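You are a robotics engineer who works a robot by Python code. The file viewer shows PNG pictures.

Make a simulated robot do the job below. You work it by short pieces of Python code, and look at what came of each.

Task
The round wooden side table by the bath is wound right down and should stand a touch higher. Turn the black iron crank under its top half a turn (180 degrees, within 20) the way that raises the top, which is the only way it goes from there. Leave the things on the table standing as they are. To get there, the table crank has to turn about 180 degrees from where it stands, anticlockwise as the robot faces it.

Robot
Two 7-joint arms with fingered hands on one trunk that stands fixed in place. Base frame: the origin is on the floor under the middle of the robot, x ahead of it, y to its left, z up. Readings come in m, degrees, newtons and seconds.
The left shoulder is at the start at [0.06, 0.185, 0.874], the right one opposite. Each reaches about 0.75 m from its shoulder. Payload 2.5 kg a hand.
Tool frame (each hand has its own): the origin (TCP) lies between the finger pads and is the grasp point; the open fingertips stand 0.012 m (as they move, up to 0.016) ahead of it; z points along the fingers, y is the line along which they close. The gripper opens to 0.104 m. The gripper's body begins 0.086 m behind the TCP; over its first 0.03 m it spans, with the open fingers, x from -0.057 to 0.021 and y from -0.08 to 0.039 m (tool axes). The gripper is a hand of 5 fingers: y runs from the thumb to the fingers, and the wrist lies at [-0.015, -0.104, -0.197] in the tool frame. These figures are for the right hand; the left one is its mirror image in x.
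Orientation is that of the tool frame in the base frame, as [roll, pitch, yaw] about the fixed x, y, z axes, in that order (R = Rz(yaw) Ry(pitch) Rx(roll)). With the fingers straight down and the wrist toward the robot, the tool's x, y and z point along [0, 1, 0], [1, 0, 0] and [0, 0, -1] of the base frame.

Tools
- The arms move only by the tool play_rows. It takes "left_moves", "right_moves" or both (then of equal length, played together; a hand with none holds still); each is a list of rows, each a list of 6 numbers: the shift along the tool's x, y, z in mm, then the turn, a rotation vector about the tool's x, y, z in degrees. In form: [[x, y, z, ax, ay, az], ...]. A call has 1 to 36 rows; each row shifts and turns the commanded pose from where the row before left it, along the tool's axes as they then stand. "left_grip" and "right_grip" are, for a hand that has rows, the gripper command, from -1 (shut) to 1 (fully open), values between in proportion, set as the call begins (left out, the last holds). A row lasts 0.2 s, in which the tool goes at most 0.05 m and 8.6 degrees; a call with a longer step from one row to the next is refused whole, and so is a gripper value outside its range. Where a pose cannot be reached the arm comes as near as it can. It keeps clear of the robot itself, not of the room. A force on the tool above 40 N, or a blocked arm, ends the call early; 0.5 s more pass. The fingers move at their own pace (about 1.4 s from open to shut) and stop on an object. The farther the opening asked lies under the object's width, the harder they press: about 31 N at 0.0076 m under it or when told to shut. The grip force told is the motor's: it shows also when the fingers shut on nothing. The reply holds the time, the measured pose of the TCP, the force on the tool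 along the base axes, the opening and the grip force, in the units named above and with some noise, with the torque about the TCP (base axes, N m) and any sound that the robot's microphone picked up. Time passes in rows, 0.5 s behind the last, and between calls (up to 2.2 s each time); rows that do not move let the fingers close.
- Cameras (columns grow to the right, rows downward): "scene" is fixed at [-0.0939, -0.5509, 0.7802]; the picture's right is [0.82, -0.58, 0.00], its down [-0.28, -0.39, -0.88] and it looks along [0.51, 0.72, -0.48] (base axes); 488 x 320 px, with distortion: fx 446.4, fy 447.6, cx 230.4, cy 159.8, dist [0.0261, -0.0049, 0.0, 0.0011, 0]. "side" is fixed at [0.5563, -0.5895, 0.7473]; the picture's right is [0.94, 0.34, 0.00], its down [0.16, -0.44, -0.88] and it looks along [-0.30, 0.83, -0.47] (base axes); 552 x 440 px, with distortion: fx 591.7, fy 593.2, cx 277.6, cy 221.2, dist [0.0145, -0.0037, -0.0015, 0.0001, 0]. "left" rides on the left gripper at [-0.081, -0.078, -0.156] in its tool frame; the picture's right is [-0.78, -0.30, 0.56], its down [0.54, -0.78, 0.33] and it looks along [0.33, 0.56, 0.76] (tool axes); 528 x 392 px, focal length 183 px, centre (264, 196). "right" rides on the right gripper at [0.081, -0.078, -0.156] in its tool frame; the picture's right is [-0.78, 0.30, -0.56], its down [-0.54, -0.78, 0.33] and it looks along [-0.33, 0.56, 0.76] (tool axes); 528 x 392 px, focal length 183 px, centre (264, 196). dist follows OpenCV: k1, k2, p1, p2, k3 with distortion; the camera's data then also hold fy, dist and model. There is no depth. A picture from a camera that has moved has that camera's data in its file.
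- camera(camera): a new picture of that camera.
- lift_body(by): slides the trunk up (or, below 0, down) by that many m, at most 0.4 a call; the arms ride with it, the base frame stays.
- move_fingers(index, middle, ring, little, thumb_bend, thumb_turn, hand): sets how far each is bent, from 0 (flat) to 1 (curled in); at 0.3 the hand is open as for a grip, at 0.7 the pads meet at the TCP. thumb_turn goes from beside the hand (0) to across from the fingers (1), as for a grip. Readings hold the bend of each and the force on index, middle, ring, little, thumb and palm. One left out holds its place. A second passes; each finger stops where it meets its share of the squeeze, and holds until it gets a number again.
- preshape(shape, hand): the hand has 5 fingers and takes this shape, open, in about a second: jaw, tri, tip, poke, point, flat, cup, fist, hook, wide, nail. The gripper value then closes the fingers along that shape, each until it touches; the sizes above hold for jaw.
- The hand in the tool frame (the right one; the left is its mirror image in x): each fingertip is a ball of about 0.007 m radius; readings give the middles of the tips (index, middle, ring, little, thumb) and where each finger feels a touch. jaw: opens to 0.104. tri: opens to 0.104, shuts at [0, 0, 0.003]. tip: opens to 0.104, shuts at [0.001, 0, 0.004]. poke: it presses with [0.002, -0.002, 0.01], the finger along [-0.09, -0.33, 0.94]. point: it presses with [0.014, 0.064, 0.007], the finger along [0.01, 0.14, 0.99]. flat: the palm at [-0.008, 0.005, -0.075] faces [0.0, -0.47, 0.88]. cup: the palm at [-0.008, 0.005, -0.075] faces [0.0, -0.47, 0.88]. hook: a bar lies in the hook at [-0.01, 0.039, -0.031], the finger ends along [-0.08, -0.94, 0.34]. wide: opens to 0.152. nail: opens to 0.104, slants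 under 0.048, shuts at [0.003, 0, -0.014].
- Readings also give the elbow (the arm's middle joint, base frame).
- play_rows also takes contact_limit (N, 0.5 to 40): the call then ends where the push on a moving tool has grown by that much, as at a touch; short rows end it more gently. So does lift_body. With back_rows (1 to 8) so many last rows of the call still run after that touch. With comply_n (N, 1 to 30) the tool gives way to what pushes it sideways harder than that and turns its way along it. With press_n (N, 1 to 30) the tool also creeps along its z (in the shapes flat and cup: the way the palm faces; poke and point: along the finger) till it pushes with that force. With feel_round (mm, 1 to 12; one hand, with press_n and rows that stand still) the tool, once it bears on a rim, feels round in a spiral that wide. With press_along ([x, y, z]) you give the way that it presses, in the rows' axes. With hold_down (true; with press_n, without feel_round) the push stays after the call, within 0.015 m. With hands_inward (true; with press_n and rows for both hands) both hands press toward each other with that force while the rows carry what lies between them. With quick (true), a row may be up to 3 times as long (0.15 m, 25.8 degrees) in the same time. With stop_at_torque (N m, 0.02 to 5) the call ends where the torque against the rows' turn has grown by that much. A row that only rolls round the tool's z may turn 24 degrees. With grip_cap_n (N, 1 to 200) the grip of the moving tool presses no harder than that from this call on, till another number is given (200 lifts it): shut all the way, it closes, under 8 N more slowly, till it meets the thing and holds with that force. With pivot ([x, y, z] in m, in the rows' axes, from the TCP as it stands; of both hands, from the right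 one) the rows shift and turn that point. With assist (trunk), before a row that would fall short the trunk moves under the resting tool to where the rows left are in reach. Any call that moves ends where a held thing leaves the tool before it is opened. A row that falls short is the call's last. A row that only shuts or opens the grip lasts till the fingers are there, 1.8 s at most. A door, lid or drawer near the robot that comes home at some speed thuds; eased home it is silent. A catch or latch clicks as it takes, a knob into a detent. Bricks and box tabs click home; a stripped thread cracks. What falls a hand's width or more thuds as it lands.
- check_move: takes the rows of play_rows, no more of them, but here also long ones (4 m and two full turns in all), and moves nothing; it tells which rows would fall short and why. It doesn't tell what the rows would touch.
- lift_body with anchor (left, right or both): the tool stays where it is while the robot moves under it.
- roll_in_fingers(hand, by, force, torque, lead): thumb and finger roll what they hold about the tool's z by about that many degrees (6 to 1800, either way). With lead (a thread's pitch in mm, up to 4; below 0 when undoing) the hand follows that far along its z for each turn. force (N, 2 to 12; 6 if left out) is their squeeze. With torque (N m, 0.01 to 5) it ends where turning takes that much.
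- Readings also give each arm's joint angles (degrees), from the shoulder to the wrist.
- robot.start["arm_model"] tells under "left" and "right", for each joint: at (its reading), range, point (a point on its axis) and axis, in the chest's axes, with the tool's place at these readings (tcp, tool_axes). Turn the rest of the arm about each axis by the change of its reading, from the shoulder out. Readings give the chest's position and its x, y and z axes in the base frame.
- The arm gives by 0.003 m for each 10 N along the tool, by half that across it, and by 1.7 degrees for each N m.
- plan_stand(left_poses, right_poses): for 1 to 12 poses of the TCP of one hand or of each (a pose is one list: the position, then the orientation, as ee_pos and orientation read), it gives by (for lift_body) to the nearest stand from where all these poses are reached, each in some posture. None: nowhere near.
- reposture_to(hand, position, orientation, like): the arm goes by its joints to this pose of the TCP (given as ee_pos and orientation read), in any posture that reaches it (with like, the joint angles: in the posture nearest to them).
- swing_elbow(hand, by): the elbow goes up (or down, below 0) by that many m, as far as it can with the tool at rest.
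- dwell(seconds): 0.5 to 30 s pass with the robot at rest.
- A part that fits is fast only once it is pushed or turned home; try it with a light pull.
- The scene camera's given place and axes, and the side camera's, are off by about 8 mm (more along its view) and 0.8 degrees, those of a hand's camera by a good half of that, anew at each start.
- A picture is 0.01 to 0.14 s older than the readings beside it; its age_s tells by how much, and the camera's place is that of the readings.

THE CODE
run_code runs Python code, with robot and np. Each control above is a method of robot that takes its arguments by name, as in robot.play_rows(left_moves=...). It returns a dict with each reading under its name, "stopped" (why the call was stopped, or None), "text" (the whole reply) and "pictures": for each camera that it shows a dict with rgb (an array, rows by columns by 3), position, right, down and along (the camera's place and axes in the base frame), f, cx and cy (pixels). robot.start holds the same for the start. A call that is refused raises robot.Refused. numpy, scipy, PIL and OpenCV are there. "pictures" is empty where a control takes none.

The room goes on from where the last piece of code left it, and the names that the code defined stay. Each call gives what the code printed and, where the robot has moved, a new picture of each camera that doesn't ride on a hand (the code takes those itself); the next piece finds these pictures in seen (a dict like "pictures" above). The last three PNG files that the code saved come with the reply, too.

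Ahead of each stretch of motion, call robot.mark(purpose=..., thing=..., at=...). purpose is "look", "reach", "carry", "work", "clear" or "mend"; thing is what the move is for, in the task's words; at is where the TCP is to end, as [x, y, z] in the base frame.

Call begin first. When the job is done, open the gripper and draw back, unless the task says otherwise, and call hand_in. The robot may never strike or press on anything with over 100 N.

Request:
begin()

```text
The code runs in /workdir/runs/start0.
time_s: 0.0
left_ee_pos: [0.2611, 0.0503, 0.5018]
left_orientation: [-179.8, 0.1, 89.9]
left_force: [-0.5, -0.1, -1.2]
left_ft_torque: [0.02, 0.0, 0.01]
left_grip_width: 0.1037
left_gripper_force: 0.1
left_shape: jaw
left_bend: [0.3, 0.3, 0.3, 0.3, 0.3, 0.97]
left_finger forces: [0.0, 0.0, 0.1, 0.0, 0.0, 0.1]
left_fingertips: [[-0.0058, 0.0579, 0.003], [0.0108, 0.0593, 0.0038], [0.0284, 0.0597, -0.0001], [0.0424, 0.0569, -0.0186], [0.0002, -0.059, 0.0017]]
left_joint angles: [-22.4, 11.7, -42.8, 136.7, -30.9, -83.1, 37.5]
left_elbow: [-0.0258, 0.2271, 0.6212]
right_ee_pos: [0.3934, -0.2196, 0.4235]
right_orientation: [-179.9, 0.0, 90.0]
right_force: [-0.5, 0.3, -0.5]
right_ft_torque: [0.04, 0.01, -0.02]
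right_grip_width: 0.1036
right_gripper_force: 0.1
right_shape: jaw
right_bend: [0.3, 0.3, 0.3, 0.3, 0.3, 0.97]
right_finger forces: [0.0, 0.0, 0.1, 0.0, 0.1, 0.1]
right_fingertips: [[0.0057, 0.0585, 0.0031], [-0.0106, 0.0594, 0.0039], [-0.0281, 0.0591, -0.0001], [-0.0431, 0.057, -0.0192], [0.0003, -0.059, 0.0021]]
right_joint angles: [-8.6, 27.3, -11.7, 107.1, 11.7, -56.8, 21.5]
right_elbow: [0.0435, -0.3079, 0.6306]
trunk travel left (down, up): [-0.429, 0.421]
chest position: [0.0011, -0.0001, 0.8743]
chest axes: [[1.0, 0.0, -0.0014], [0.0, 1.0, 0.0008], [0.0014, -0.0008, 1.0]]
at 0 s; pictures: scene, side
```

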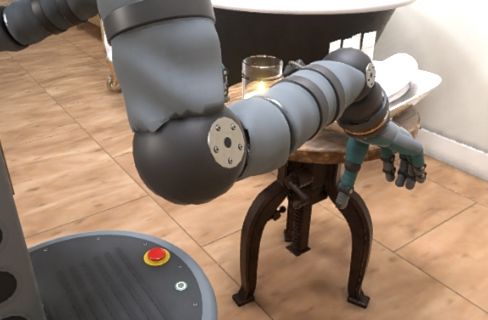

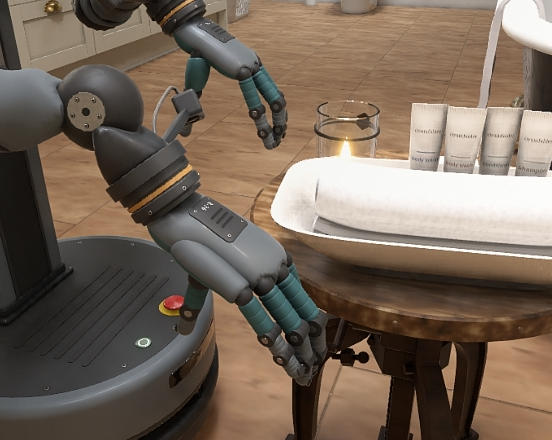

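```python
from PIL import Image
import cv2
print(robot.start.keys())
print(robot.start['arm_model'])
P={}
for c in ['scene','side','left','right']:
    r=robot.camera(camera=c)
    p=r['pictures'][c]; P[c]=p
    print(c,{k:v for k,v in p.items() if k!='rgb'})
def up(im,s): return cv2.resize(im,None,fx=s,fy=s,interpolation=cv2.INTER_CUBIC)
Image.fromarray(up(P['scene']['rgb'],3)).save('a.png')
Image.fromarray(up(P['left']['rgb'],2)).save('b.png')
Image.fromarray(up(P['right']['rgb'],2)).save('c.png')
```

```text
dict_keys(['stopped', 'text', 'time_s', 'left_ee_pos', 'left_orientation', 'left_force', 'left_ft_torque', 'left_grip_width', 'left_gripper_force', 'left_shape', 'left_bend', 'left_finger forces', 'left_fingertips', 'left_joint angles', 'left_elbow', 'right_ee_pos', 'right_orientation', 'right_force', 'right_ft_torque', 'right_grip_width', 'right_gripper_force', 'right_shape', 'right_bend', 'right_finger forces', 'right_fingertips', 'right_joint angles', 'right_elbow', 'trunk travel left (down, up)', 'chest position', 'chest axes', 'pictures', 'arm_model'])
{'left': {'at': [-22.44, 11.73, -42.81, 136.66, -30.87, -83.11, 37.51], 'range': [[-66.0, 170.0], [-23.0, 147.0], [-147.0, 147.0], [2.0, 144.0], [-164.0, 164.0], [-115.0, 115.0], [-172.0, 172.0]], 'point': [[0.0588, 0.1255, -0.0001], [0.0588, 0.1857, -0.0001], [0.0286, 0.2021, -0.0735], [-0.0292, 0.2271, -0.2528], [0.0319, 0.1709, -0.2401], [0.1534, 0.0661, -0.1743], [0.1866, 0.0661, -0.2181]], 'axis': [[0.0, -1.0, 0.0008], [0.9248, -0.0003, -0.3804], [0.3725, -0.2026, 0.9057], [-0.6852, -0.7182, 0.1212], [-0.7005, 0.6042, -0.3797], [-0.4857, -0.7935, -0.3666], [-0.6032, 0.0006, 0.7976]], 'slides': [False, False, False, False, False, False, False], 'tcp': [0.2582, 0.0509, -0.3713], 'tool_axes': [[0.0, 1.0, -0.0008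], [1.0, 0.0, 0.0017], [0.0017, -0.0008, -1.0]]}, 'right': {'at': [-8.59, 27.34, -11.73, 107.14, 11.7, -56.78, 21.54], 'range': [[-66.0, 170.0], [-23.0, 147.0], [-147.0, 147.0], [2.0, 144.0], [-164.0, 164.0], [-115.0, 115.0], [-172.0, 172.0]], 'point': [[0.0588, -0.1241, 0.0001], [0.0588, -0.1843, 0.0002], [0.0482, -0.2216, -0.0709], [0.0424, -0.3049, -0.2417], [0.1231, -0.2875, -0.2572], [0.288, -0.2341, -0.2517], [0.3212, -0.2341, -0.2956]], 'axis': [[0.0, -1.0, 0.0008], [-0.989, 0.0001, 0.148], [-0.1315, -0.4599, -0.8782], [0.2675, -0.8694, 0.4153], [0.9509, 0.3079, 0.032], [0.2936, -0.9297, 0.2223], [0.6032, -0.0003, -0.7976]], 'slides': [False, False, False, False, False, False, False], 'tcp': [0.3928, -0.2192, -0.4488], 'tool_axes': [[-0.0008, 1.0, -0.0009], [1.0, 0.0008, 0.0017], [0.0017, -0.0009, -1.0]]}}
scene {'position': array([-0.0939, -0.5509,  0.7802]), 'right': array([ 0.8151, -0.5793,  0.    ]), 'down': array([-0.2772, -0.3901, -0.878 ]), 'along': array([ 0.5086,  0.7157, -0.4786]), 'f': 446.4, 'cx': 230.4, 'cy': 159.8, 'fy': 447.6, 'dist': array([ 0.0261, -0.0049,  0.    ,  0.0011,  0.    ]), 'model': 'radial', 'age_s': 0.064}
side {'position': array([ 0.5563, -0.5895,  0.7473]), 'right': array([0.942 , 0.3355, 0.    ]), 'down': array([ 0.1571, -0.4409, -0.8837]), 'along': array([-0.2965,  0.8324, -0.4681]), 'f': 591.7, 'cx': 277.6, 'cy': 221.2, 'fy': 593.2, 'dist': array([ 0.0145, -0.0037, -0.0015,  0.0001,  0.    ]), 'model': 'radial', 'age_s': 0.038}
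left {'position': array([ 0.1813, -0.0312,  0.6567]), 'right': array([-0.2955, -0.7768, -0.5562]), 'down': array([-0.7779,  0.5337, -0.3319]), 'along': array([ 0.5546,  0.3345, -0.7618]), 'f': 183.2, 'cx': 264.0, 'cy': 196.0, 'age_s': 0.041}
right {'position': array([ 0.3164, -0.1387,  0.5797]), 'right': array([ 0.296 , -0.7774,  0.5551]), 'down': array([-0.7777, -0.5336, -0.3324]), 'along': array([ 0.5546, -0.3333, -0.7625]), 'f': 183.2, 'cx': 264.0, 'cy': 196.0, 'age_s': 0.024}
at 0 s; pictures: a.png, b.png, c.png
```

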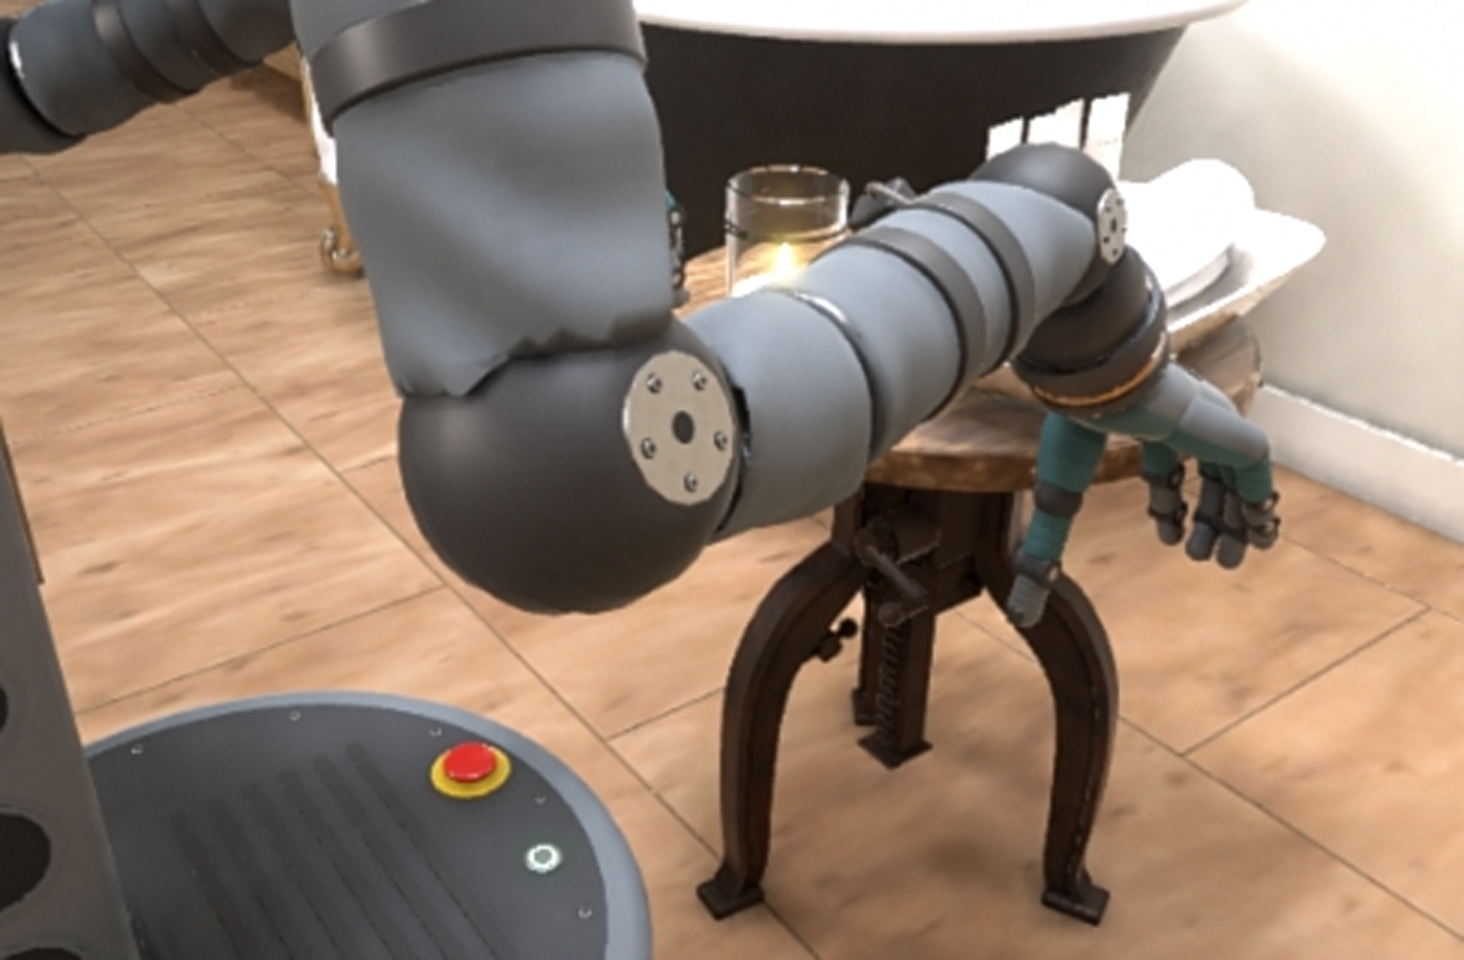

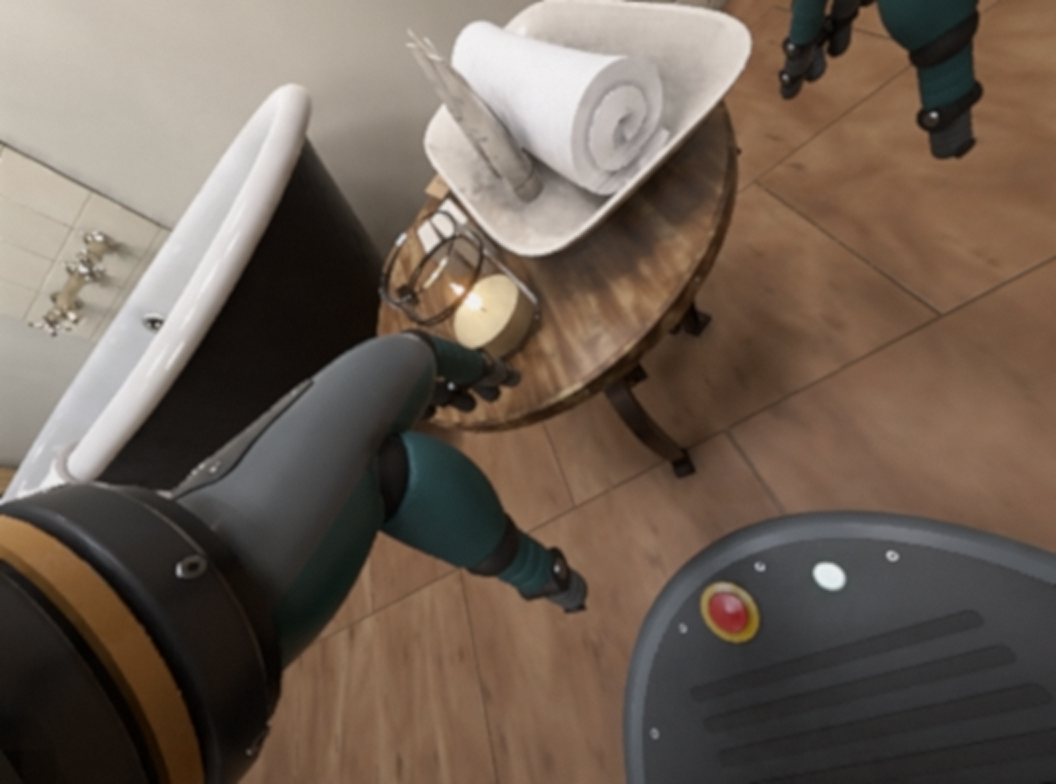

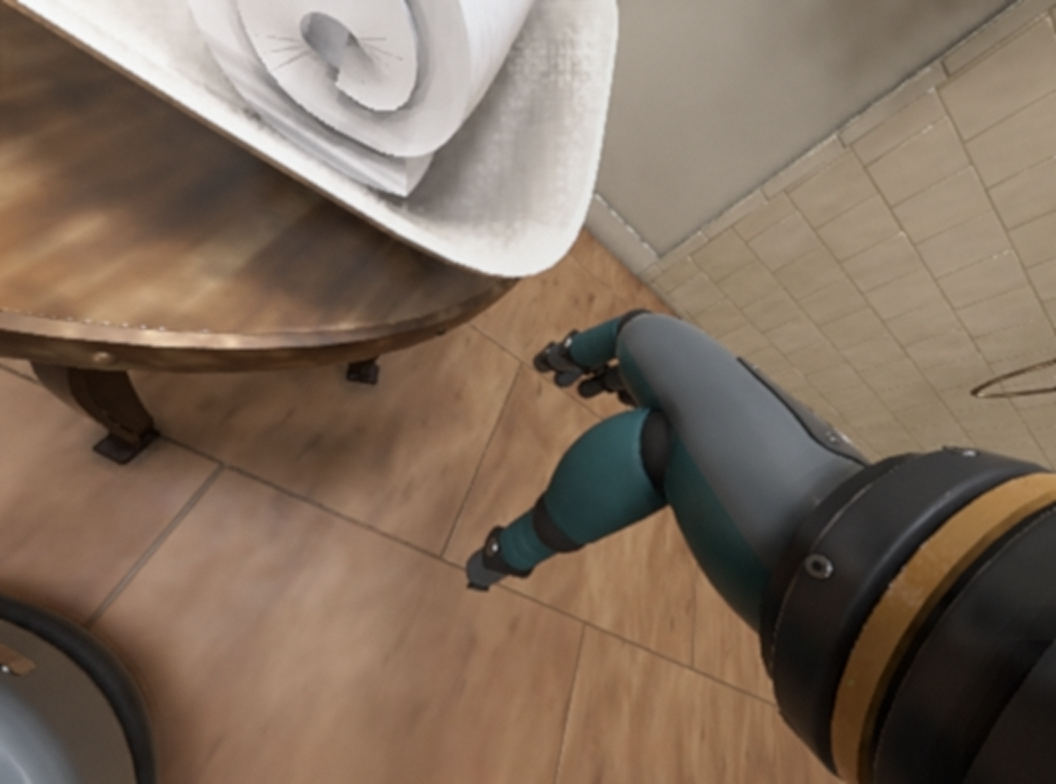

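```python
def avg(c,n=8):
    ims=[];p=None
    for i in range(n):
        p=robot.camera(camera=c)['pictures'][c]; ims.append(p['rgb'].astype(np.float32))
    q=dict(p); q['rgb']=np.mean(ims,0); return q
def crop(im,x0,y0,x1,y1,s,g=0.55,grid=True):
    c=np.clip(im[y0:y1,x0:x1].astype(np.float32)/255,0,1)**g*255
    c=cv2.resize(c,None,fx=s,fy=s,interpolation=cv2.INTER_CUBIC)
    c=np.ascontiguousarray(np.clip(c,0,255).astype(np.uint8))
    if grid:
        for x in range((x0+9)//10*10,x1,10):
            X=int((x-x0+0.5)*s); cv2.line(c,(X,0),(X,8),(0,255,255),1); cv2.putText(c,str(x),(X-12,22),0,0.4,(0,255,255),1)
        for y in range((y0+9)//10*10,y1,10):
            Y=int((y-y0+0.5)*s); cv2.line(c,(0,Y),(8,Y),(0,255,255),1); cv2.putText(c,str(y),(10,Y+4),0,0.4,(0,255,255),1)
    return c
S0=avg('scene'); D0=avg('side')
Image.fromarray(crop(S0['rgb'],250,145,350,260,9)).save('a.png')
Image.fromarray(crop(D0['rgb'],290,300,500,440,6)).save('b.png')
Image.fromarray(up(D0['rgb'].astype(np.uint8),2)).save('c.png')
```

```text
at 0 s; pictures: a.png, b.png, c.png
```

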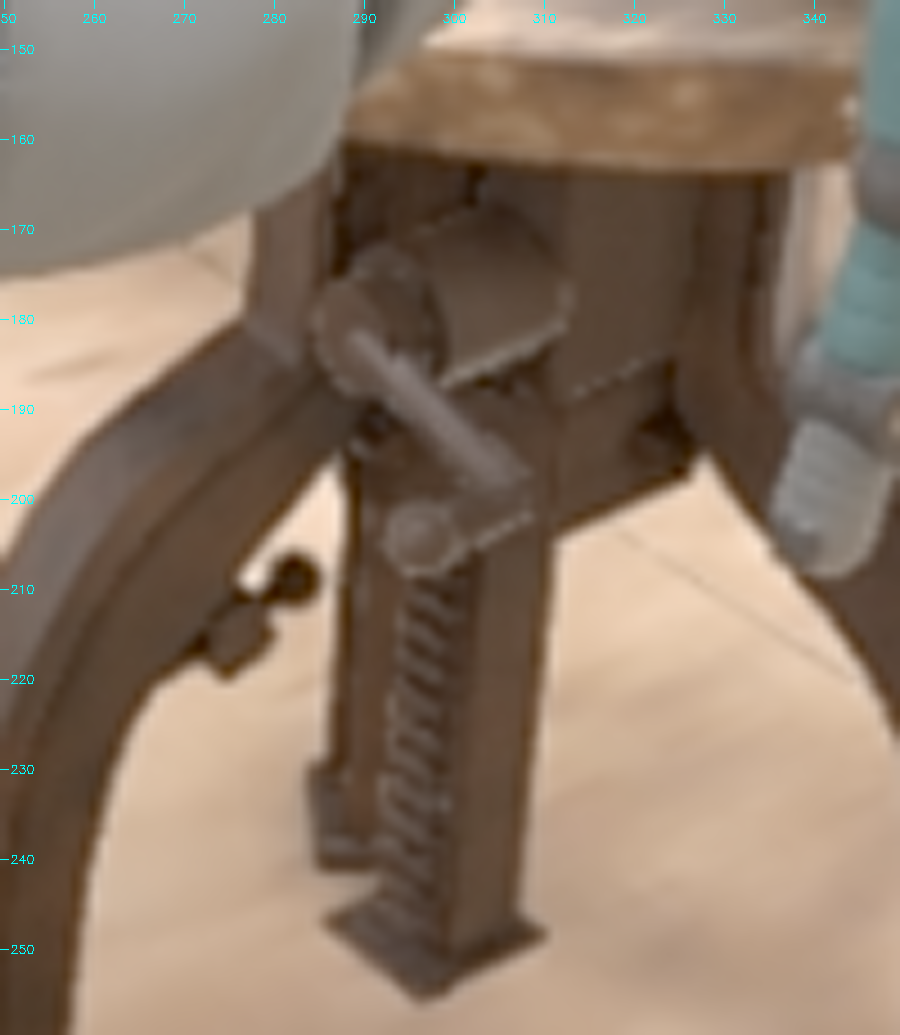

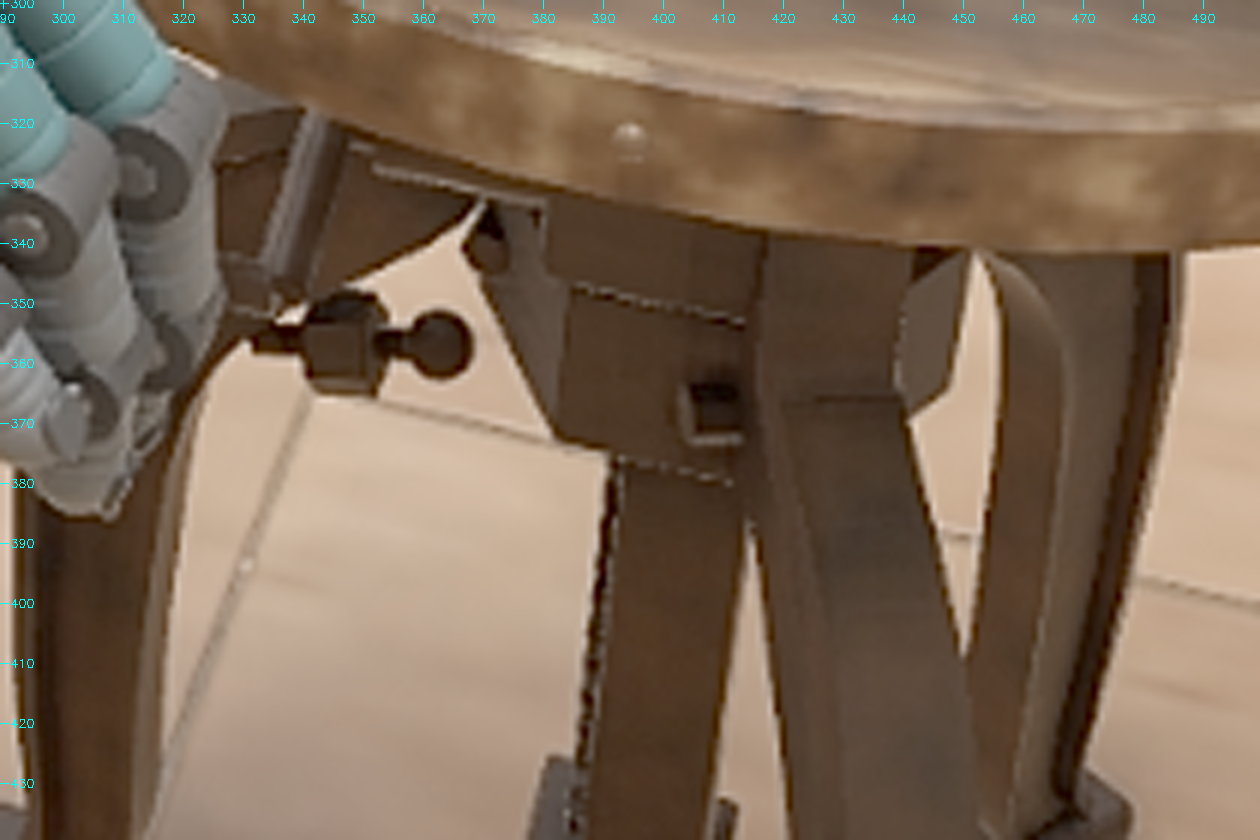

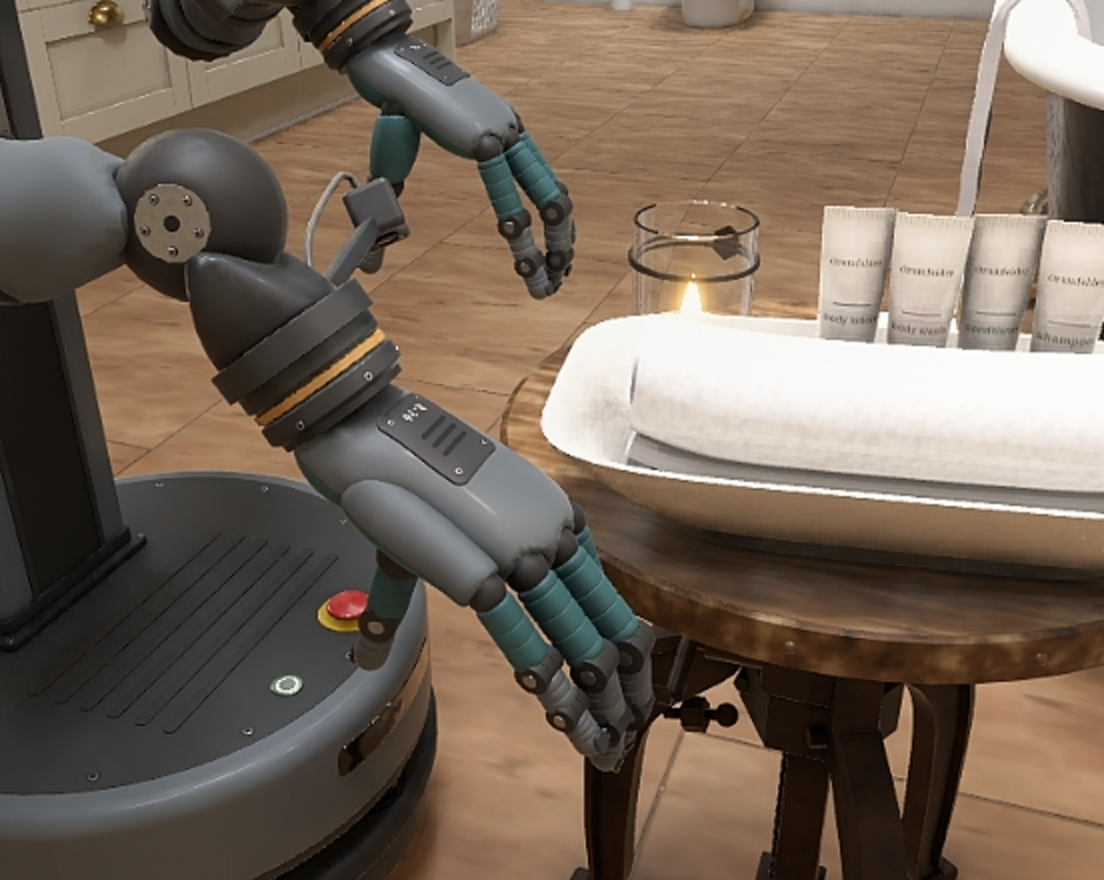

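```python
def ray(p,u,v):
    fy=p.get('fy',p['f'])
    if 'dist' in p:
        K=np.array([[p['f'],0,p['cx']],[0,fy,p['cy']],[0,0,1]])
        x,y=cv2.undistortPoints(np.array([[[u,v]]],float),K,np.array(p['dist'],float))[0,0]
    else: x,y=(u-p['cx'])/p['f'],(v-p['cy'])/fy
    d=x*np.array(p['right'])+y*np.array(p['down'])+np.array(p['along'])
    return np.array(p['position']),d/np.linalg.norm(d)
def proj(p,X):
    X=np.atleast_2d(X)-p['position']
    c=np.stack([X@p['right'],X@p['down'],X@p['along']],1)
    K=np.array([[p['f'],0,p['cx']],[0,p.get('fy',p['f']),p['cy']],[0,0,1]])
    return cv2.projectPoints(c,np.zeros(3),np.zeros(3),K,np.array(p.get('dist',np.zeros(5)),float))[0][:,0]
def tri(*obs):
    A=np.zeros((3,3));b=np.zeros(3);rs=[ray(*o) for o in obs]
    for o,d in rs:
        M=np.eye(3)-np.outer(d,d);A+=M;b+=M@o
    X=np.linalg.solve(A,b)
    return X,[round(float(np.linalg.norm(np.cross(X-o,d))),4) for o,d in rs]
def onz(p,u,v,z):
    o,d=ray(p,u,v); return o+d*(z-o[2])/d[2]
np.set_printoptions(precision=4,suppress=True)
print('arm end',tri((S0,305.5,199),(D0,336,346)))
print('clamp ball',tri((S0,282.3,209),(D0,363,357)))
print('clamp hub',tri((S0,275.5,215),(D0,346,358)))
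print('nut',tri((S0,323,193),(D0,408,368)))
print('box corner',tri((S0,311,205),(D0,383,372)))
for n,uv in dict(f1=(243,299),f2=(358,300),f3=(289,236)).items(): print(n,onz(S0,*uv,0.005))
for n,uv in dict(f1=(341,232),f2=(349,161),).items(): print(n,onz(P['left'],*uv,0.005))
for n,uv in dict(f1=(61,223),f2=(182,187),).items(): print(n,onz(P['right'],*uv,0.005))
# rim
rimD=[(251,216),(262,190),(270,260),(330,297),(395,313),(470,322),(540,314)]
rimR=[(0,160),(60,167),(130,171),(200,163),(240,150)]
rimL=[(367,80),(358,120),(335,158),(300,187),(260,208),(230,213),(189,160)]
for z in [0.38,0.40,0.42,0.44,0.46]:
    out=[]
    for p,pts in [(D0,rimD),(P['right'],rimR),(P['left'],rimL)]:
        X=np.array([onz(p,*uv,z) for uv in pts])[:,:2]
        s=np.linalg.lstsq(np.c_[2*X,np.ones(len(X))],(X**2).sum(1),rcond=None)[0]
        out.append((s[:2],round(np.sqrt(s[2]+s[0]**2+s[1]**2),3)))
    print(z,out)
```

```text
arm end (array([ 0.4389, -0.0528,  0.2997]), [0.0051, 0.0051])
clamp ball (array([0.4582, 0.0297, 0.2218]), [0.0052, 0.0052])
clamp hub (array([0.4362, 0.026 , 0.217 ]), [0.0054, 0.0054])
nut (array([ 0.5212, -0.0233,  0.2667]), [0.0055, 0.0055])
box corner (array([ 0.492 , -0.0196,  0.2472]), [0.0045, 0.0045])
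f1 [0.366  0.0462 0.005 ]
f2 [ 0.5799 -0.1083  0.005 ]
f3 [0.6077 0.1572 0.005 ]
f1 [0.3518 0.0381 0.005 ]
f2 [ 0.567  -0.1183  0.005 ]
f1 [0.3615 0.0424 0.005 ]
f2 [ 0.5824 -0.1151  0.005 ]
0.38 [(array([0.4998, 0.1422]), np.float64(0.23)), (array([0.6262, 0.1137]), np.float64(0.303)), (array([0.613 , 0.0371]), np.float64(0.26))]
0.4 [(array([0.5029, 0.1023]), np.float64(0.217)), (array([0.5952, 0.0884]), np.float64(0.273)), (array([0.5818, 0.0321]), np.float64(0.242))]
0.42 [(array([0.506 , 0.0625]), np.float64(0.205)), (array([0.5641, 0.0632]), np.float64(0.242)), (array([0.5506, 0.0272]), np.float64(0.223))]
0.44 [(array([0.509 , 0.0227]), np.float64(0.192)), (array([0.5331, 0.0379]), np.float64(0.212)), (array([0.5194, 0.0223]), np.float64(0.204))]
0.46 [(array([ 0.5121, -0.0172]), np.float64(0.18)), (array([0.5021, 0.0126]), np.float64(0.182)), (array([0.4882, 0.0173]), np.float64(0.185))]
at 0 s; pictures: none, as the robot has not moved
```

```python
def onplane(p,u,v,X0,n):
    o,d=ray(p,u,v); return o+d*((np.array(X0)-o)@n)/(d@n)
# column directions
a=onz(S0,311,205,0.247);b=onz(S0,327,197,0.247);print(np.degrees(np.arctan2(*(b-a)[[1,0]])))
a=onz(D0,383,372.5,0.247);b=onz(D0,412,380,0.247);print(np.degrees(np.arctan2(*(b-a)[[1,0]])))
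a=onz(D0,352,327.5,0.31);b=onz(D0,380,333,0.31);print(np.degrees(np.arctan2(*(b-a)[[1,0]])))
a=onz(S0,298.5,187.5,0.31);b=onz(S0,312.5,180.5,0.31);print(np.degrees(np.arctan2(*(b-a)[[1,0]])))
yaw=np.radians(-5.5); ax=np.array([np.cos(yaw),np.sin(yaw),0]); lf=np.array([-np.sin(yaw),np.cos(yaw),0])
E=np.array([0.4389,-0.0528,0.2997])
E_s=onplane(S0,305.5,199,E,ax); H_s=onplane(S0,289,182,E,ax)
print('E',E_s,'hub',H_s,np.linalg.norm(E_s-H_s),np.degrees(np.arctan2((E_s-H_s)[2],-(E_s-H_s)@lf)))
print('handle tip',onplane(S0,296,204.5,E_s,lf),onz(S0,296,204.5,E_s[2]))
print('hub in side',proj(D0,H_s))
print('estop',tri((S0,156.5,254.5),(D0,174,302),(P['left'],365,305)))
print('green',tri((S0,180.5,285.5),(D0,143,342.5),(P['left'],414,288)))
# leg outline
for uv in [(278,170),(277,180),(268,186),(258,193),(251,204),(245,220),(241,240),(283,184),(265,197),(255,212)]:
    print(uv,onplane(S0,*uv,[0.44,0.05,0],lf),onplane(S0,*uv,[0.44,0.02,0],lf))
for uv in [(30,249),(100,231),(150,236),(190,260),(210,290),(216,315)]:
    X=onz(S0,*uv,0.2); print(uv,X,np.hypot(*X[:2]))
Image.fromarray(crop(S0['rgb'],220,130,400,320,5)).save('a.png')
Image.fromarray(crop(P['left']['rgb'],260,130,400,260,7)).save('b.png')
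```

```text
2.3619953341171995
-1.906785677440114
1.668043824479778
4.420293597215298
E [ 0.4392 -0.0495  0.3036] hub [0.4444 0.004  0.3132] 0.054668709641977724 -10.06540966012569
handle tip [ 0.4171 -0.0474  0.2985] [ 0.4116 -0.0528  0.3036]
hub in side [[353.5104 305.9295]]
estop (array([0.1628, 0.0454, 0.2298]), [0.0059, 0.0058, 0.0057])
green (array([ 0.1625, -0.0415,  0.2217]), [0.0067, 0.0065, 0.0057])
(278, 170) [0.4537 0.0487 0.3168] [0.4285 0.0211 0.3381]
(277, 180) [0.4526 0.0488 0.2929] [0.4275 0.0212 0.3153]
(268, 186) [0.4303 0.0509 0.285 ] [0.4062 0.0233 0.3078]
(258, 193) [0.4058 0.0533 0.2756] [0.3828 0.0255 0.2988]
(251, 204) [0.3893 0.0549 0.2538] [0.3671 0.027  0.278 ]
(245, 220) [0.3753 0.0562 0.218 ] [0.3537 0.0283 0.2439]
(241, 240) [0.3661 0.0571 0.1687] [0.345  0.0292 0.1968]
(283, 184) [0.469  0.0472 0.2779] [0.4431 0.0197 0.301 ]
(265, 197) [0.4239 0.0516 0.2597] [0.4001 0.0238 0.2837]
(255, 212) [0.3999 0.0539 0.2298] [0.3772 0.0261 0.2551]
(30, 249) [-0.0145  0.2467  0.2   ] 0.2471228440474231
(100, 231) [0.1192 0.2215 0.2   ] 0.2515440295818723
(150, 236) [0.197  0.1455 0.2   ] 0.24486547911345807
(190, 260) [0.2267 0.0344 0.2   ] 0.22928327358810094
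(210, 290) [ 0.2153 -0.0534  0.2   ] 0.22183046643904275
(216, 315) [ 0.1928 -0.1061  0.2   ] 0.22006531251793818
at 0 s; pictures: a.png, b.png
```

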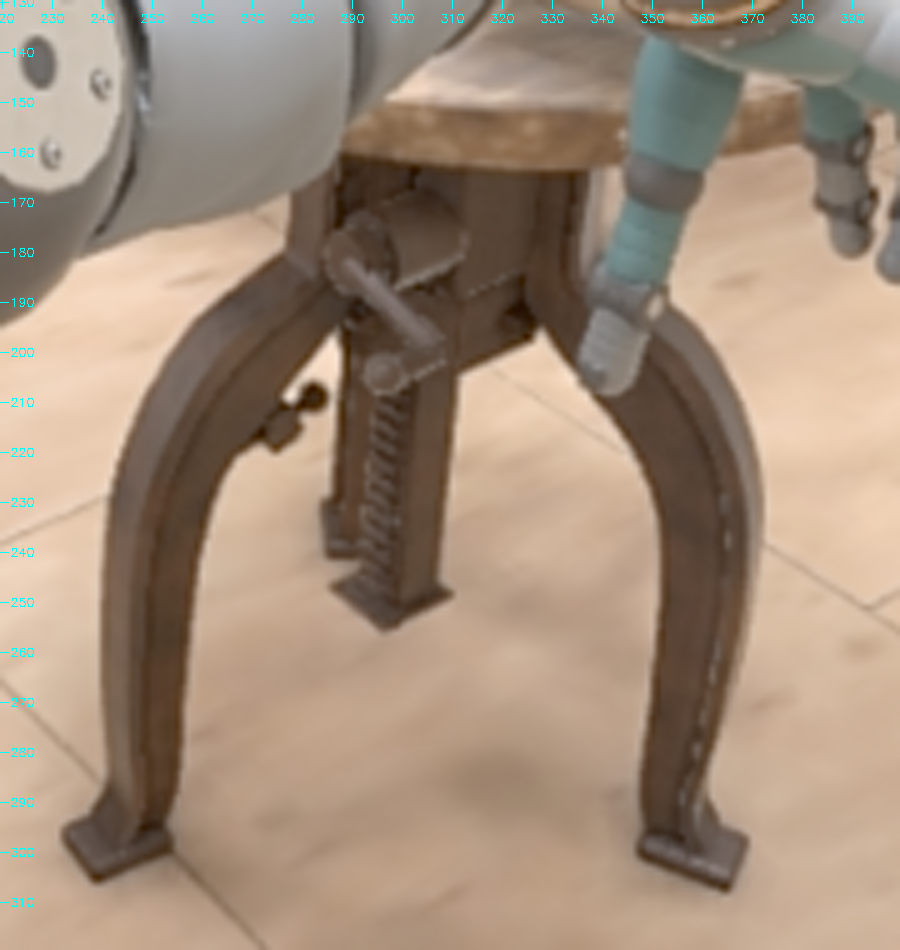

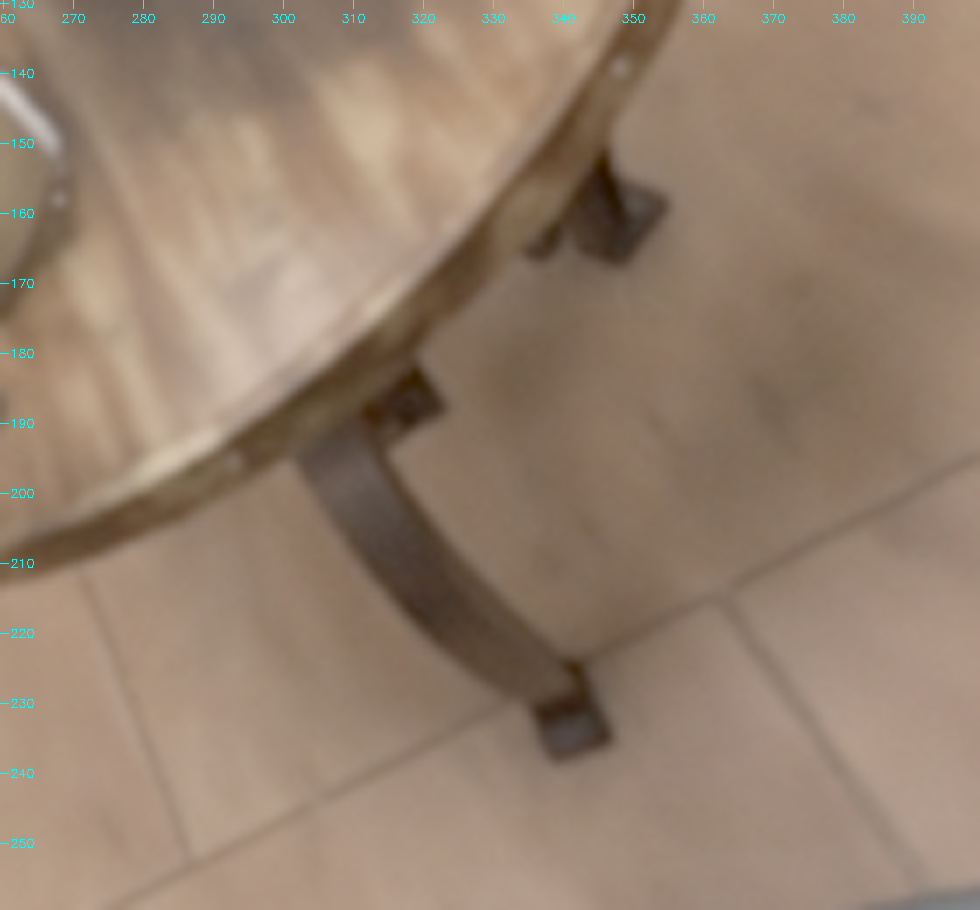

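```python
from scipy.spatial.transform import Rotation as Ro, Slerp
from scipy.optimize import least_squares
for uv in [(72,270),(3,322),(60,272),(20,305)]: print('column foot',onz(D0,*uv,0.225))
print('rivet',tri((P['left'],348,139),(P['right'],50,179)))
print('tray corner',tri((P['left'],374,22),(P['right'],258,137)))
print('flame',tri((P['left'],231,146),(D0,346,141),(S0,261.5,82)))
AM=robot.start['arm_model']
def fk(side,q,chest):
    m=AM[side]; R=np.eye(3); t=np.zeros(3); pts=[]
    for i in range(7):
        p=np.array(m['point'][i]);a=np.array(m['axis'][i]);a=a/np.linalg.norm(a)
        pts.append(R@p+t+chest)
        Ri=Ro.from_rotvec(a*np.radians(q[i]-m['at'][i])).as_matrix()
        t=R@(p-Ri@p)+t; R=R@Ri
    return R@np.array(m['tcp'])+t+chest, R@np.array(m['tool_axes']).T, np.array(pts)
def ik(side,p,R,q0,chest,w=0.0003):
    rg=np.array(AM[side]['range'])
    def f(q):
        a,b,_=fk(side,q,chest)
        return np.r_[(a-p)*10,Ro.from_matrix(b@R.T).as_rotvec(),w*(q-q0)]
    s=least_squares(f,np.clip(q0,rg[:,0]+2.1,rg[:,1]-2.1),bounds=(rg[:,0]+2,rg[:,1]-2))
    return s.x,np.linalg.norm(f(s.x)[:6])
def RM(o): return Ro.from_euler('xyz',o,degrees=True).as_matrix()
def EU(R): return Ro.from_matrix(R).as_euler('xyz',degrees=True)
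R_hs=np.array([[0,0,-1],[0,1,0],[1,0,0.]]).T   # left handshake: x down, y left, z ahead
def Rg(yaw,pitch,roll=0):
    return Ro.from_euler('z',yaw,degrees=True).as_matrix()@Ro.from_euler('y',pitch,degrees=True).as_matrix()@Ro.from_euler('x',-roll,degrees=True).as_matrix()@R_hs
C=np.array([0.42,0.003,0.312]);rad=0.055
def arc(a): return C+rad*np.array([0,-np.cos(np.radians(a)),np.sin(np.radians(a))])
for yaw_ in [-10,-20]:
    poses=[list(arc(a))+list(EU(Rg(yaw_,6))) for a in (-10,40,90,135,170)]
    print(robot.plan_stand(left_poses=poses))
```

```text
column foot [-0.0332  0.0669  0.225 ]
column foot [-0.0401 -0.0807  0.225 ]
column foot [-0.0477  0.0553  0.225 ]
column foot [-0.0458 -0.0395  0.225 ]
rivet (array([ 0.3437, -0.0754,  0.4357]), [0.0025, 0.0025])
tray corner (array([ 0.3973, -0.1534,  0.5083]), [0.0023, 0.0023])
flame (array([0.4093, 0.0599, 0.5052]), [0.0061, 0.0017, 0.0068])
{'stopped': None, 'text': 'by: None', 'by': None, 'pictures': {}}
{'stopped': None, 'text': 'by: None', 'by': None, 'pictures': {}}
at 0 s; pictures: scene, side
```

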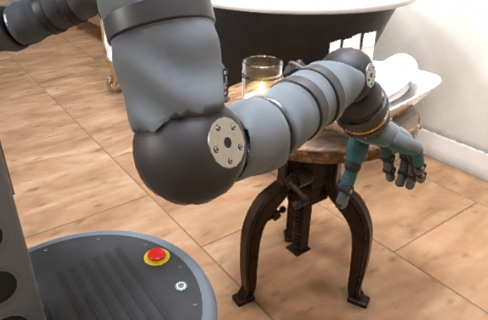

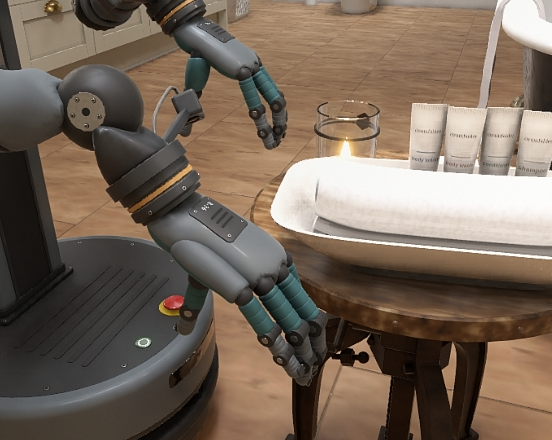

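```python
import time
R_hsR=np.array([[0,0,1],[0,-1,0],[1,0,0.]]).T
def RgR(yaw,pitch,roll=0):
    return Ro.from_euler('z',yaw,degrees=True).as_matrix()@Ro.from_euler('y',pitch,degrees=True).as_matrix()@Ro.from_euler('x',-roll,degrees=True).as_matrix()@R_hsR
t0=time.time()
for yaw_,pit,rol in [(-20,6,0),(-20,15,0),(-20,25,0),(-30,10,0),(-20,6,25),(0,10,30)]:
    print('L',yaw_,pit,rol,[robot.plan_stand(left_poses=[list(arc(a))+list(EU(Rg(yaw_,pit,rol)))])['by'] for a in (-10,30,90,135,170)],round(time.time()-t0))
for yaw_,pit,rol in [(20,6,0),(20,15,0),(20,25,0),(30,10,0)]:
    print('R',yaw_,pit,rol,[robot.plan_stand(right_poses=[list(arc(a))+list(EU(RgR(yaw_,pit,rol)))])['by'] for a in (-10,30,90,135,170)],round(time.time()-t0))
```

```text
L -20 6 0 [None, -0.2, -0.2, -0.2, -0.2] 1
L -20 15 0 [None, None, -0.2, -0.2, -0.2] 1
L -20 25 0 [None, None, -0.2, -0.1, -0.2] 2
L -30 10 0 [-0.2, -0.2, -0.3, -0.2, -0.2] 2
L -20 6 25 [-0.2, -0.2, -0.2, -0.2, -0.2] 3
L 0 10 30 [None, None, -0.2, -0.2, -0.2] 3
R 20 6 0 [-0.2, -0.2, None, None, None] 4
R 20 15 0 [-0.2, -0.2, None, None, None] 4
R 20 25 0 [-0.2, -0.2, None, None, None] 5
R 30 10 0 [-0.2, -0.2, -0.3, None, None] 5
at 0 s; pictures: scene, side
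```

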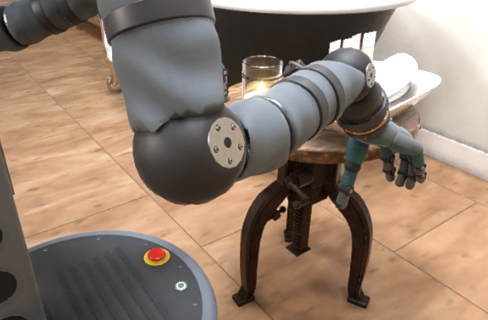

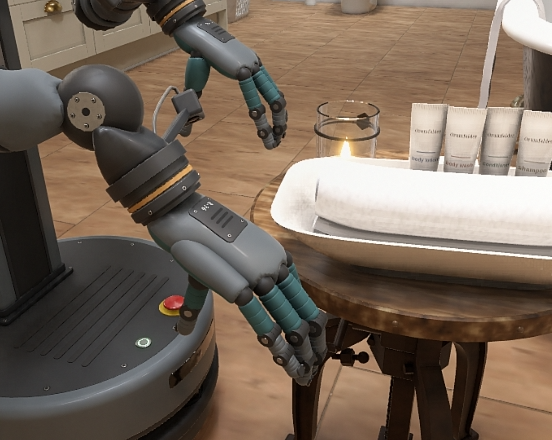

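```python
np.set_printoptions(precision=3,suppress=True,linewidth=160)
ch0=np.array(robot.start['chest position']); qL0=np.array(robot.start['left_joint angles']); qR0=np.array(robot.start['right_joint angles'])
def ik_marg(side,p,R,q0,chest):
    rg=np.array(AM[side]['range']);mid=rg.mean(1);hw=(rg[:,1]-rg[:,0])/2
    def f(q):
        a,b,_=fk(side,q,chest)
        return np.r_[(a-p)*100,10*Ro.from_matrix(b@R.T).as_rotvec(),0.05*((q-mid)/hw)**3]
    s=least_squares(f,q0,bounds=(rg[:,0],rg[:,1]))
    return s.x,np.linalg.norm(f(s.x)[:6])
for by in [-0.2,-0.27]:
  for yaw_,pit,rol in [(-20,6,0),(-30,6,0),(-20,6,25),(-25,3,15),(-25,0,30)]:
    q=np.array([20,0,-40,60,0,-60,0.])
    for a in (-10,90,170):
        q,e=ik_marg('left',arc(a),Rg(yaw_,pit,rol),q,ch0+[0,0,by]); pts=fk('left',q,ch0+[0,0,by])[2]
        print(by,(yaw_,pit,rol),a,q.round(0),round(e,3),'el',pts[3],'wr',pts[5])
def rows_to(p0,R0,poses):
    out=[]
    for p,R in poses:
        out.append(list(R0.T@(p-p0)*1000)+list(Ro.from_matrix(R0.T@R).as_rotvec(degrees=True))); p0,R0=p,R
    return [[float(v) for v in r] for r in out]
pL0=np.array(robot.start['left_ee_pos']);RL0=RM(robot.start['left_orientation'])
print(robot.check_move(left_moves=rows_to(pL0,RL0,[(arc(-10)+[0,0,0.2],Rg(-20,6))]))['text'])
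print(robot.check_move(left_moves=rows_to(pL0,RL0,[(arc(-10)+[0,0,0.2],Rg(-25,3,15))]))['text'])
```

```text
-0.2 (-20, 6, 0) -10 [  5.  -9. -63.  60.  92.  79.  15.] 0.0 el [0.093 0.127 0.412] wr [ 0.199 -0.082  0.308]
-0.2 (-20, 6, 0) 90 [ -4.   3. -55.  92.  93.  72.  -3.] 0.0 el [0.054 0.181 0.404] wr [ 0.199 -0.028  0.373]
-0.2 (-20, 6, 0) 170 [ -7.   9. -49.  88.  90.  66.   9.] 0.0 el [0.041 0.212 0.405] wr [0.199 0.027 0.327]
-0.2 (-30, 6, 0) -10 [  3.  -1. -62.  70.  91.  68.  14.] 0.0 el [0.083 0.165 0.405] wr [ 0.197 -0.043  0.308]
-0.2 (-30, 6, 0) 90 [ -5.  10. -54.  98.  96.  61.  -3.] 0.0 el [0.048 0.217 0.406] wr [0.197 0.011 0.373]
-0.2 (-30, 6, 0) 170 [ -8.  16. -48.  93.  91.  56.  11.] 0.0 el [0.037 0.247 0.411] wr [0.197 0.066 0.327]
-0.2 (-20, 6, 25) -10 [-19. -23. -30.  88. -85. -43. 172.] 1.872 el [-0.002  0.071  0.437] wr [ 0.213 -0.058  0.389]
-0.2 (-20, 6, 25) 90 [-26. -23. -28. 103. -90. -39. 172.] 0.18 el [-0.031  0.071  0.446] wr [ 0.205 -0.024  0.421]
-0.2 (-20, 6, 25) 170 [-28. -23. -14. 102. -86. -24. 172.] 0.464 el [-0.038  0.076  0.447] wr [0.206 0.033 0.382]
-0.2 (-25, 3, 15) -10 [  3.  -4. -62.  71.  98.  71.  21.] 0.0 el [0.083 0.151 0.407] wr [ 0.198 -0.063  0.325]
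-0.2 (-25, 3, 15) 90 [ -5.   6. -54.  99. 103.  66.   4.] 0.0 el [0.048 0.198 0.404] wr [ 0.198 -0.009  0.39 ]
-0.2 (-25, 3, 15) 170 [ -9.  13. -48.  95.  99.  59.  15.] 0.0 el [0.034 0.231 0.408] wr [0.198 0.045 0.344]
-0.2 (-25, 0, 30) -10 [  2.  -2. -61.  78. 106.  67.  28.] 0.0 el [0.079 0.159 0.405] wr [ 0.2   -0.057  0.342]
-0.2 (-25, 0, 30) 90 [ -6.   7. -53. 104. 112.  64.  10.] 0.0 el [0.045 0.201 0.404] wr [ 0.2   -0.002  0.406]
-0.2 (-25, 0, 30) 170 [-10.  14. -46. 100. 109.  55.  21.] 0.0 el [0.03  0.236 0.41 ] wr [0.2   0.052 0.361]
-0.27 (-20, 6, 0) -10 [ -4.  -8. -55.  85. -90. -72. 172.] 0.557 el [0.056 0.132 0.339] wr [ 0.199 -0.079  0.319]
-0.27 (-20, 6, 0) 90 [ -4.   2. -55. 107. -83. -73. 161.] 0.0 el [0.051 0.178 0.334] wr [ 0.198 -0.027  0.373]
-0.27 (-20, 6, 0) 170 [-10.   9. -47. 106. -85. -65. 172.] 0.0 el [0.026 0.215 0.337] wr [0.198 0.027 0.327]
-0.27 (-30, 6, 0) -10 [ -7.  -2. -52.  92. -90. -59. 172.] 0.297 el [0.039 0.159 0.336] wr [ 0.197 -0.042  0.314]
-0.27 (-30, 6, 0) 90 [ -9.   7. -49. 114. -79. -58. 158.] 0.0 el [0.029 0.201 0.336] wr [0.197 0.011 0.373]
-0.27 (-30, 6, 0) 170 [-16.  13. -39. 111. -83. -48. 171.] 0.001 el [0.003 0.232 0.344] wr [0.197 0.066 0.327]
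-0.27 (-20, 6, 25) -10 [-19. -23. -38.  96. -88. -51. 172.] 0.597 el [-0.006  0.069  0.369] wr [ 0.206 -0.074  0.365]
-0.27 (-20, 6, 25) 90 [ -9.  -5. -49. 115. -69. -72. 164.] 0.0 el [0.033 0.147 0.338] wr [ 0.204 -0.026  0.418]
-0.27 (-20, 6, 25) 170 [-18.  -1. -36. 115. -69. -56. 168.] 0.0 el [-0.009  0.167  0.343] wr [0.204 0.028 0.372]
-0.27 (-25, 3, 15) -10 [-17. -15. -41.  95. -90. -50. 172.] 0.856 el [0.001 0.103 0.353] wr [ 0.2   -0.057  0.343]
-0.27 (-25, 3, 15) 90 [-10.   0. -48. 114. -75. -63. 165.] 0.0 el [0.026 0.172 0.336] wr [ 0.198 -0.009  0.39 ]
-0.27 (-25, 3, 15) 170 [-22.  -0. -32. 112. -80. -43. 172.] 0.001 el [-0.023  0.174  0.347] wr [0.198 0.045 0.344]
-0.27 (-25, 0, 30) -10 [-24. -23. -32. 100. -84. -36. 172.] 0.835 el [-0.024  0.07   0.374] wr [ 0.203 -0.046  0.357]
-0.27 (-25, 0, 30) 90 [-14.  -4. -44. 117. -67. -58. 168.] 0.0 el [0.008 0.153 0.341] wr [ 0.2   -0.002  0.406]
-0.27 (-25, 0, 30) 170 [-25.  -5. -27. 116. -66. -38. 169.] 0.001 el [-0.035  0.152  0.353] wr [0.2   0.052 0.361]
left hand would fall short: row 1 (row 1: joint 7 at its end (1 is at the shoulder); short by 0.028 m and 15.0 degrees; the last pose is in reach with the trunk moved by -0.05 m; with assist the robot looks for a place from which the rows are in reach)
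left fingertips at the last pose, as now bent (base frame): [[0.441, 0.003, 0.509], [0.441, 0.004, 0.492], [0.436, 0.007, 0.476], [0.416, 0.011, 0.463], [0.4, -0.107, 0.503]]
left hand would fall short: row 1 (row 1: joint 7 at its end (1 is at the shoulder); short by 0.032 m and 19.0 degrees; another posture of the arm reaches the last pose; with assist the robot looks for a place from which the rows are in reach)
left fingertips at the last pose, as now bent (base frame): [[0.445, 0.001, 0.494], [0.443, -0.003, 0.477], [0.438, -0.004, 0.461], [0.417, -0.001, 0.448], [0.397, -0.104, 0.518]]
at 0 s; pictures: scene, side
```

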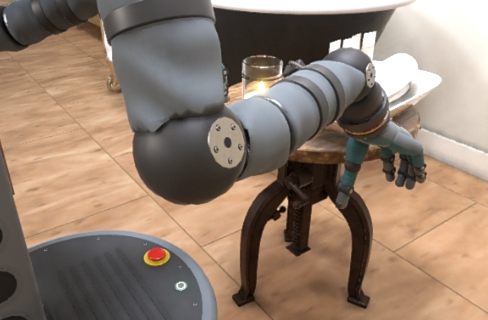

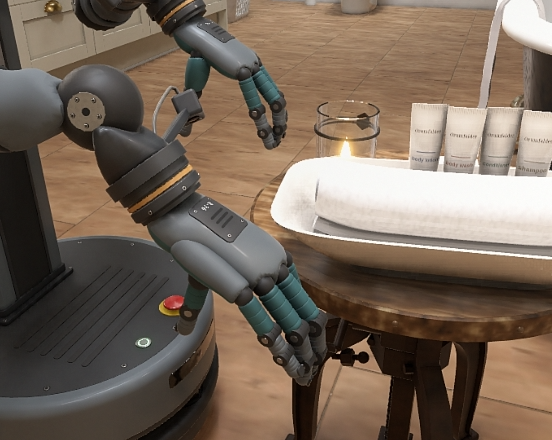

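```python
# sphere model of the right hand in the tool frame (left: mirror in x)
def hand_spheres(side,op=1.0):
    S=[]
    yt=0.007+0.052*op; yk=0.035+0.027*op
    for x,dz in [(0.008,0),(-0.011,0),(-0.028,-0.004),(-0.045,-0.018)]:
        S+= [(x,yt,0.003+dz,0.009),(x,(yt+yk)/2+0.003,-0.018+dz,0.011),(x,yk,-0.04+dz,0.012),(x,(yk+0.022)/2,-0.06+dz/2,0.013),(x,0.022,-0.08,0.015)]
    S+=[(0,-yt,0.002,0.009),(0,-0.025-0.035*op,-0.03,0.011),(0,-0.04-0.015*op,-0.06,0.016),(0,-0.05,-0.09,0.022)]
    for x in (0.0,-0.018,-0.036):
        S+=[(x,-0.005,-0.10,0.023),(x,-0.03,-0.115,0.024)]
    W=np.array([-0.015,-0.104,-0.197]);d=np.array([0,0.603,0.798])
    S+=[(*(W+d*0.085),0.04),(*(W+d*0.055),0.05),(*W,0.052),(0.081,-0.078,-0.156,0.024),(0.05,-0.075,-0.155,0.015)]
    S=np.array(S)
    if side=='left': S[:,0]*=-1
    return S
def arm_spheres(side,q,chest,op=1.0):
    p,R,pts=fk(side,q,chest);H=hand_spheres(side,op)
    S=np.c_[H[:,:3]@R.T+p,H[:,3]]
    fa=[(*(pts[3]+(pts[5]-pts[3])*t),0.05) for t in np.linspace(0,0.85,6)]
    ua=[(*(pts[1]+(pts[3]-pts[1])*t),0.055) for t in np.linspace(0.3,1,4)]
    return np.r_[S,fa,ua]
def d_cyl(S,cx,cy,R,z0,z1):
    dr=np.hypot(S[:,0]-cx,S[:,1]-cy)-R; dz=np.maximum(z0-S[:,2],S[:,2]-z1)
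    return np.hypot(np.maximum(dr,0),np.maximum(dz,0))+np.minimum(np.maximum(dr,dz),0)-S[:,3]
def d_box(S,lo,hi):
    d=np.maximum(np.array(lo)-S[:,:3],S[:,:3]-np.array(hi))
    return np.linalg.norm(np.maximum(d,0),axis=1)+np.minimum(d.max(1),0)-S[:,3]
legp=np.array([(0.475,0.40),(0.475,0.35),(0.475,0.30),(0.455,0.287),(0.435,0.277),(0.415,0.265),(0.40,0.25),(0.385,0.23),(0.375,0.20),(0.37,0.17),(0.368,0.13)])
LEG=np.c_[legp[:,0],np.full(len(legp),0.036),legp[:,1],np.full(len(legp),0.02)]
def d_sph(S,T): return (np.linalg.norm(S[:,None,:3]-T[None,:,:3],axis=2)-S[:,None,3]-T[None,:,3]).min(1)
RS0=arm_spheres('right',qR0,ch0)
def clear(S,other=RS0):
    return dict(top=d_cyl(S,0.515,0.022,0.2,0.418,0.448).min(),candle=d_cyl(S,0.41,0.06,0.042,0.44,0.56).min(),
      tray=d_box(S,(0.365,-0.16,0.45),(0.7,0.02,0.56)).min(),base=d_cyl(S,0,0,0.25,0,0.225).min(),col=d_box(S,(-0.2,-0.075,0),(-0.03,0.075,1.2)).min(),
      leg=d_sph(S,LEG).min(),other=d_sph(S,other).min())
def fmt(d): return ' '.join(f'{k}={v:.3f}' for k,v in d.items())
print(fmt(clear(arm_spheres('left',qL0,ch0))))
# overlay check of the model
im=up(D0['rgb'].astype(np.uint8),2).copy()
for S in (RS0,arm_spheres('left',qL0,ch0)):
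    for s in S:
        u,v=proj(D0,s[:3])[0]; dist=(s[:3]-D0['position'])@D0['along']
        cv2.circle(im,(int(2*u),int(2*v)),int(2*D0['f']*s[3]/dist),(255,255,0),1)
for z in (0.42,0.445):
    for a in np.linspace(0,6.28,120):
        u,v=proj(D0,[0.515+0.2*np.cos(a),0.022+0.2*np.sin(a),z])[0]; cv2.circle(im,(int(2*u),int(2*v)),1,(0,255,0),-1)
Image.fromarray(im).save('a.png')
```

```text
top=0.044 candle=0.034 tray=0.037 base=0.267 col=0.066 leg=0.157 other=0.141
at 0 s; pictures: a.png
```

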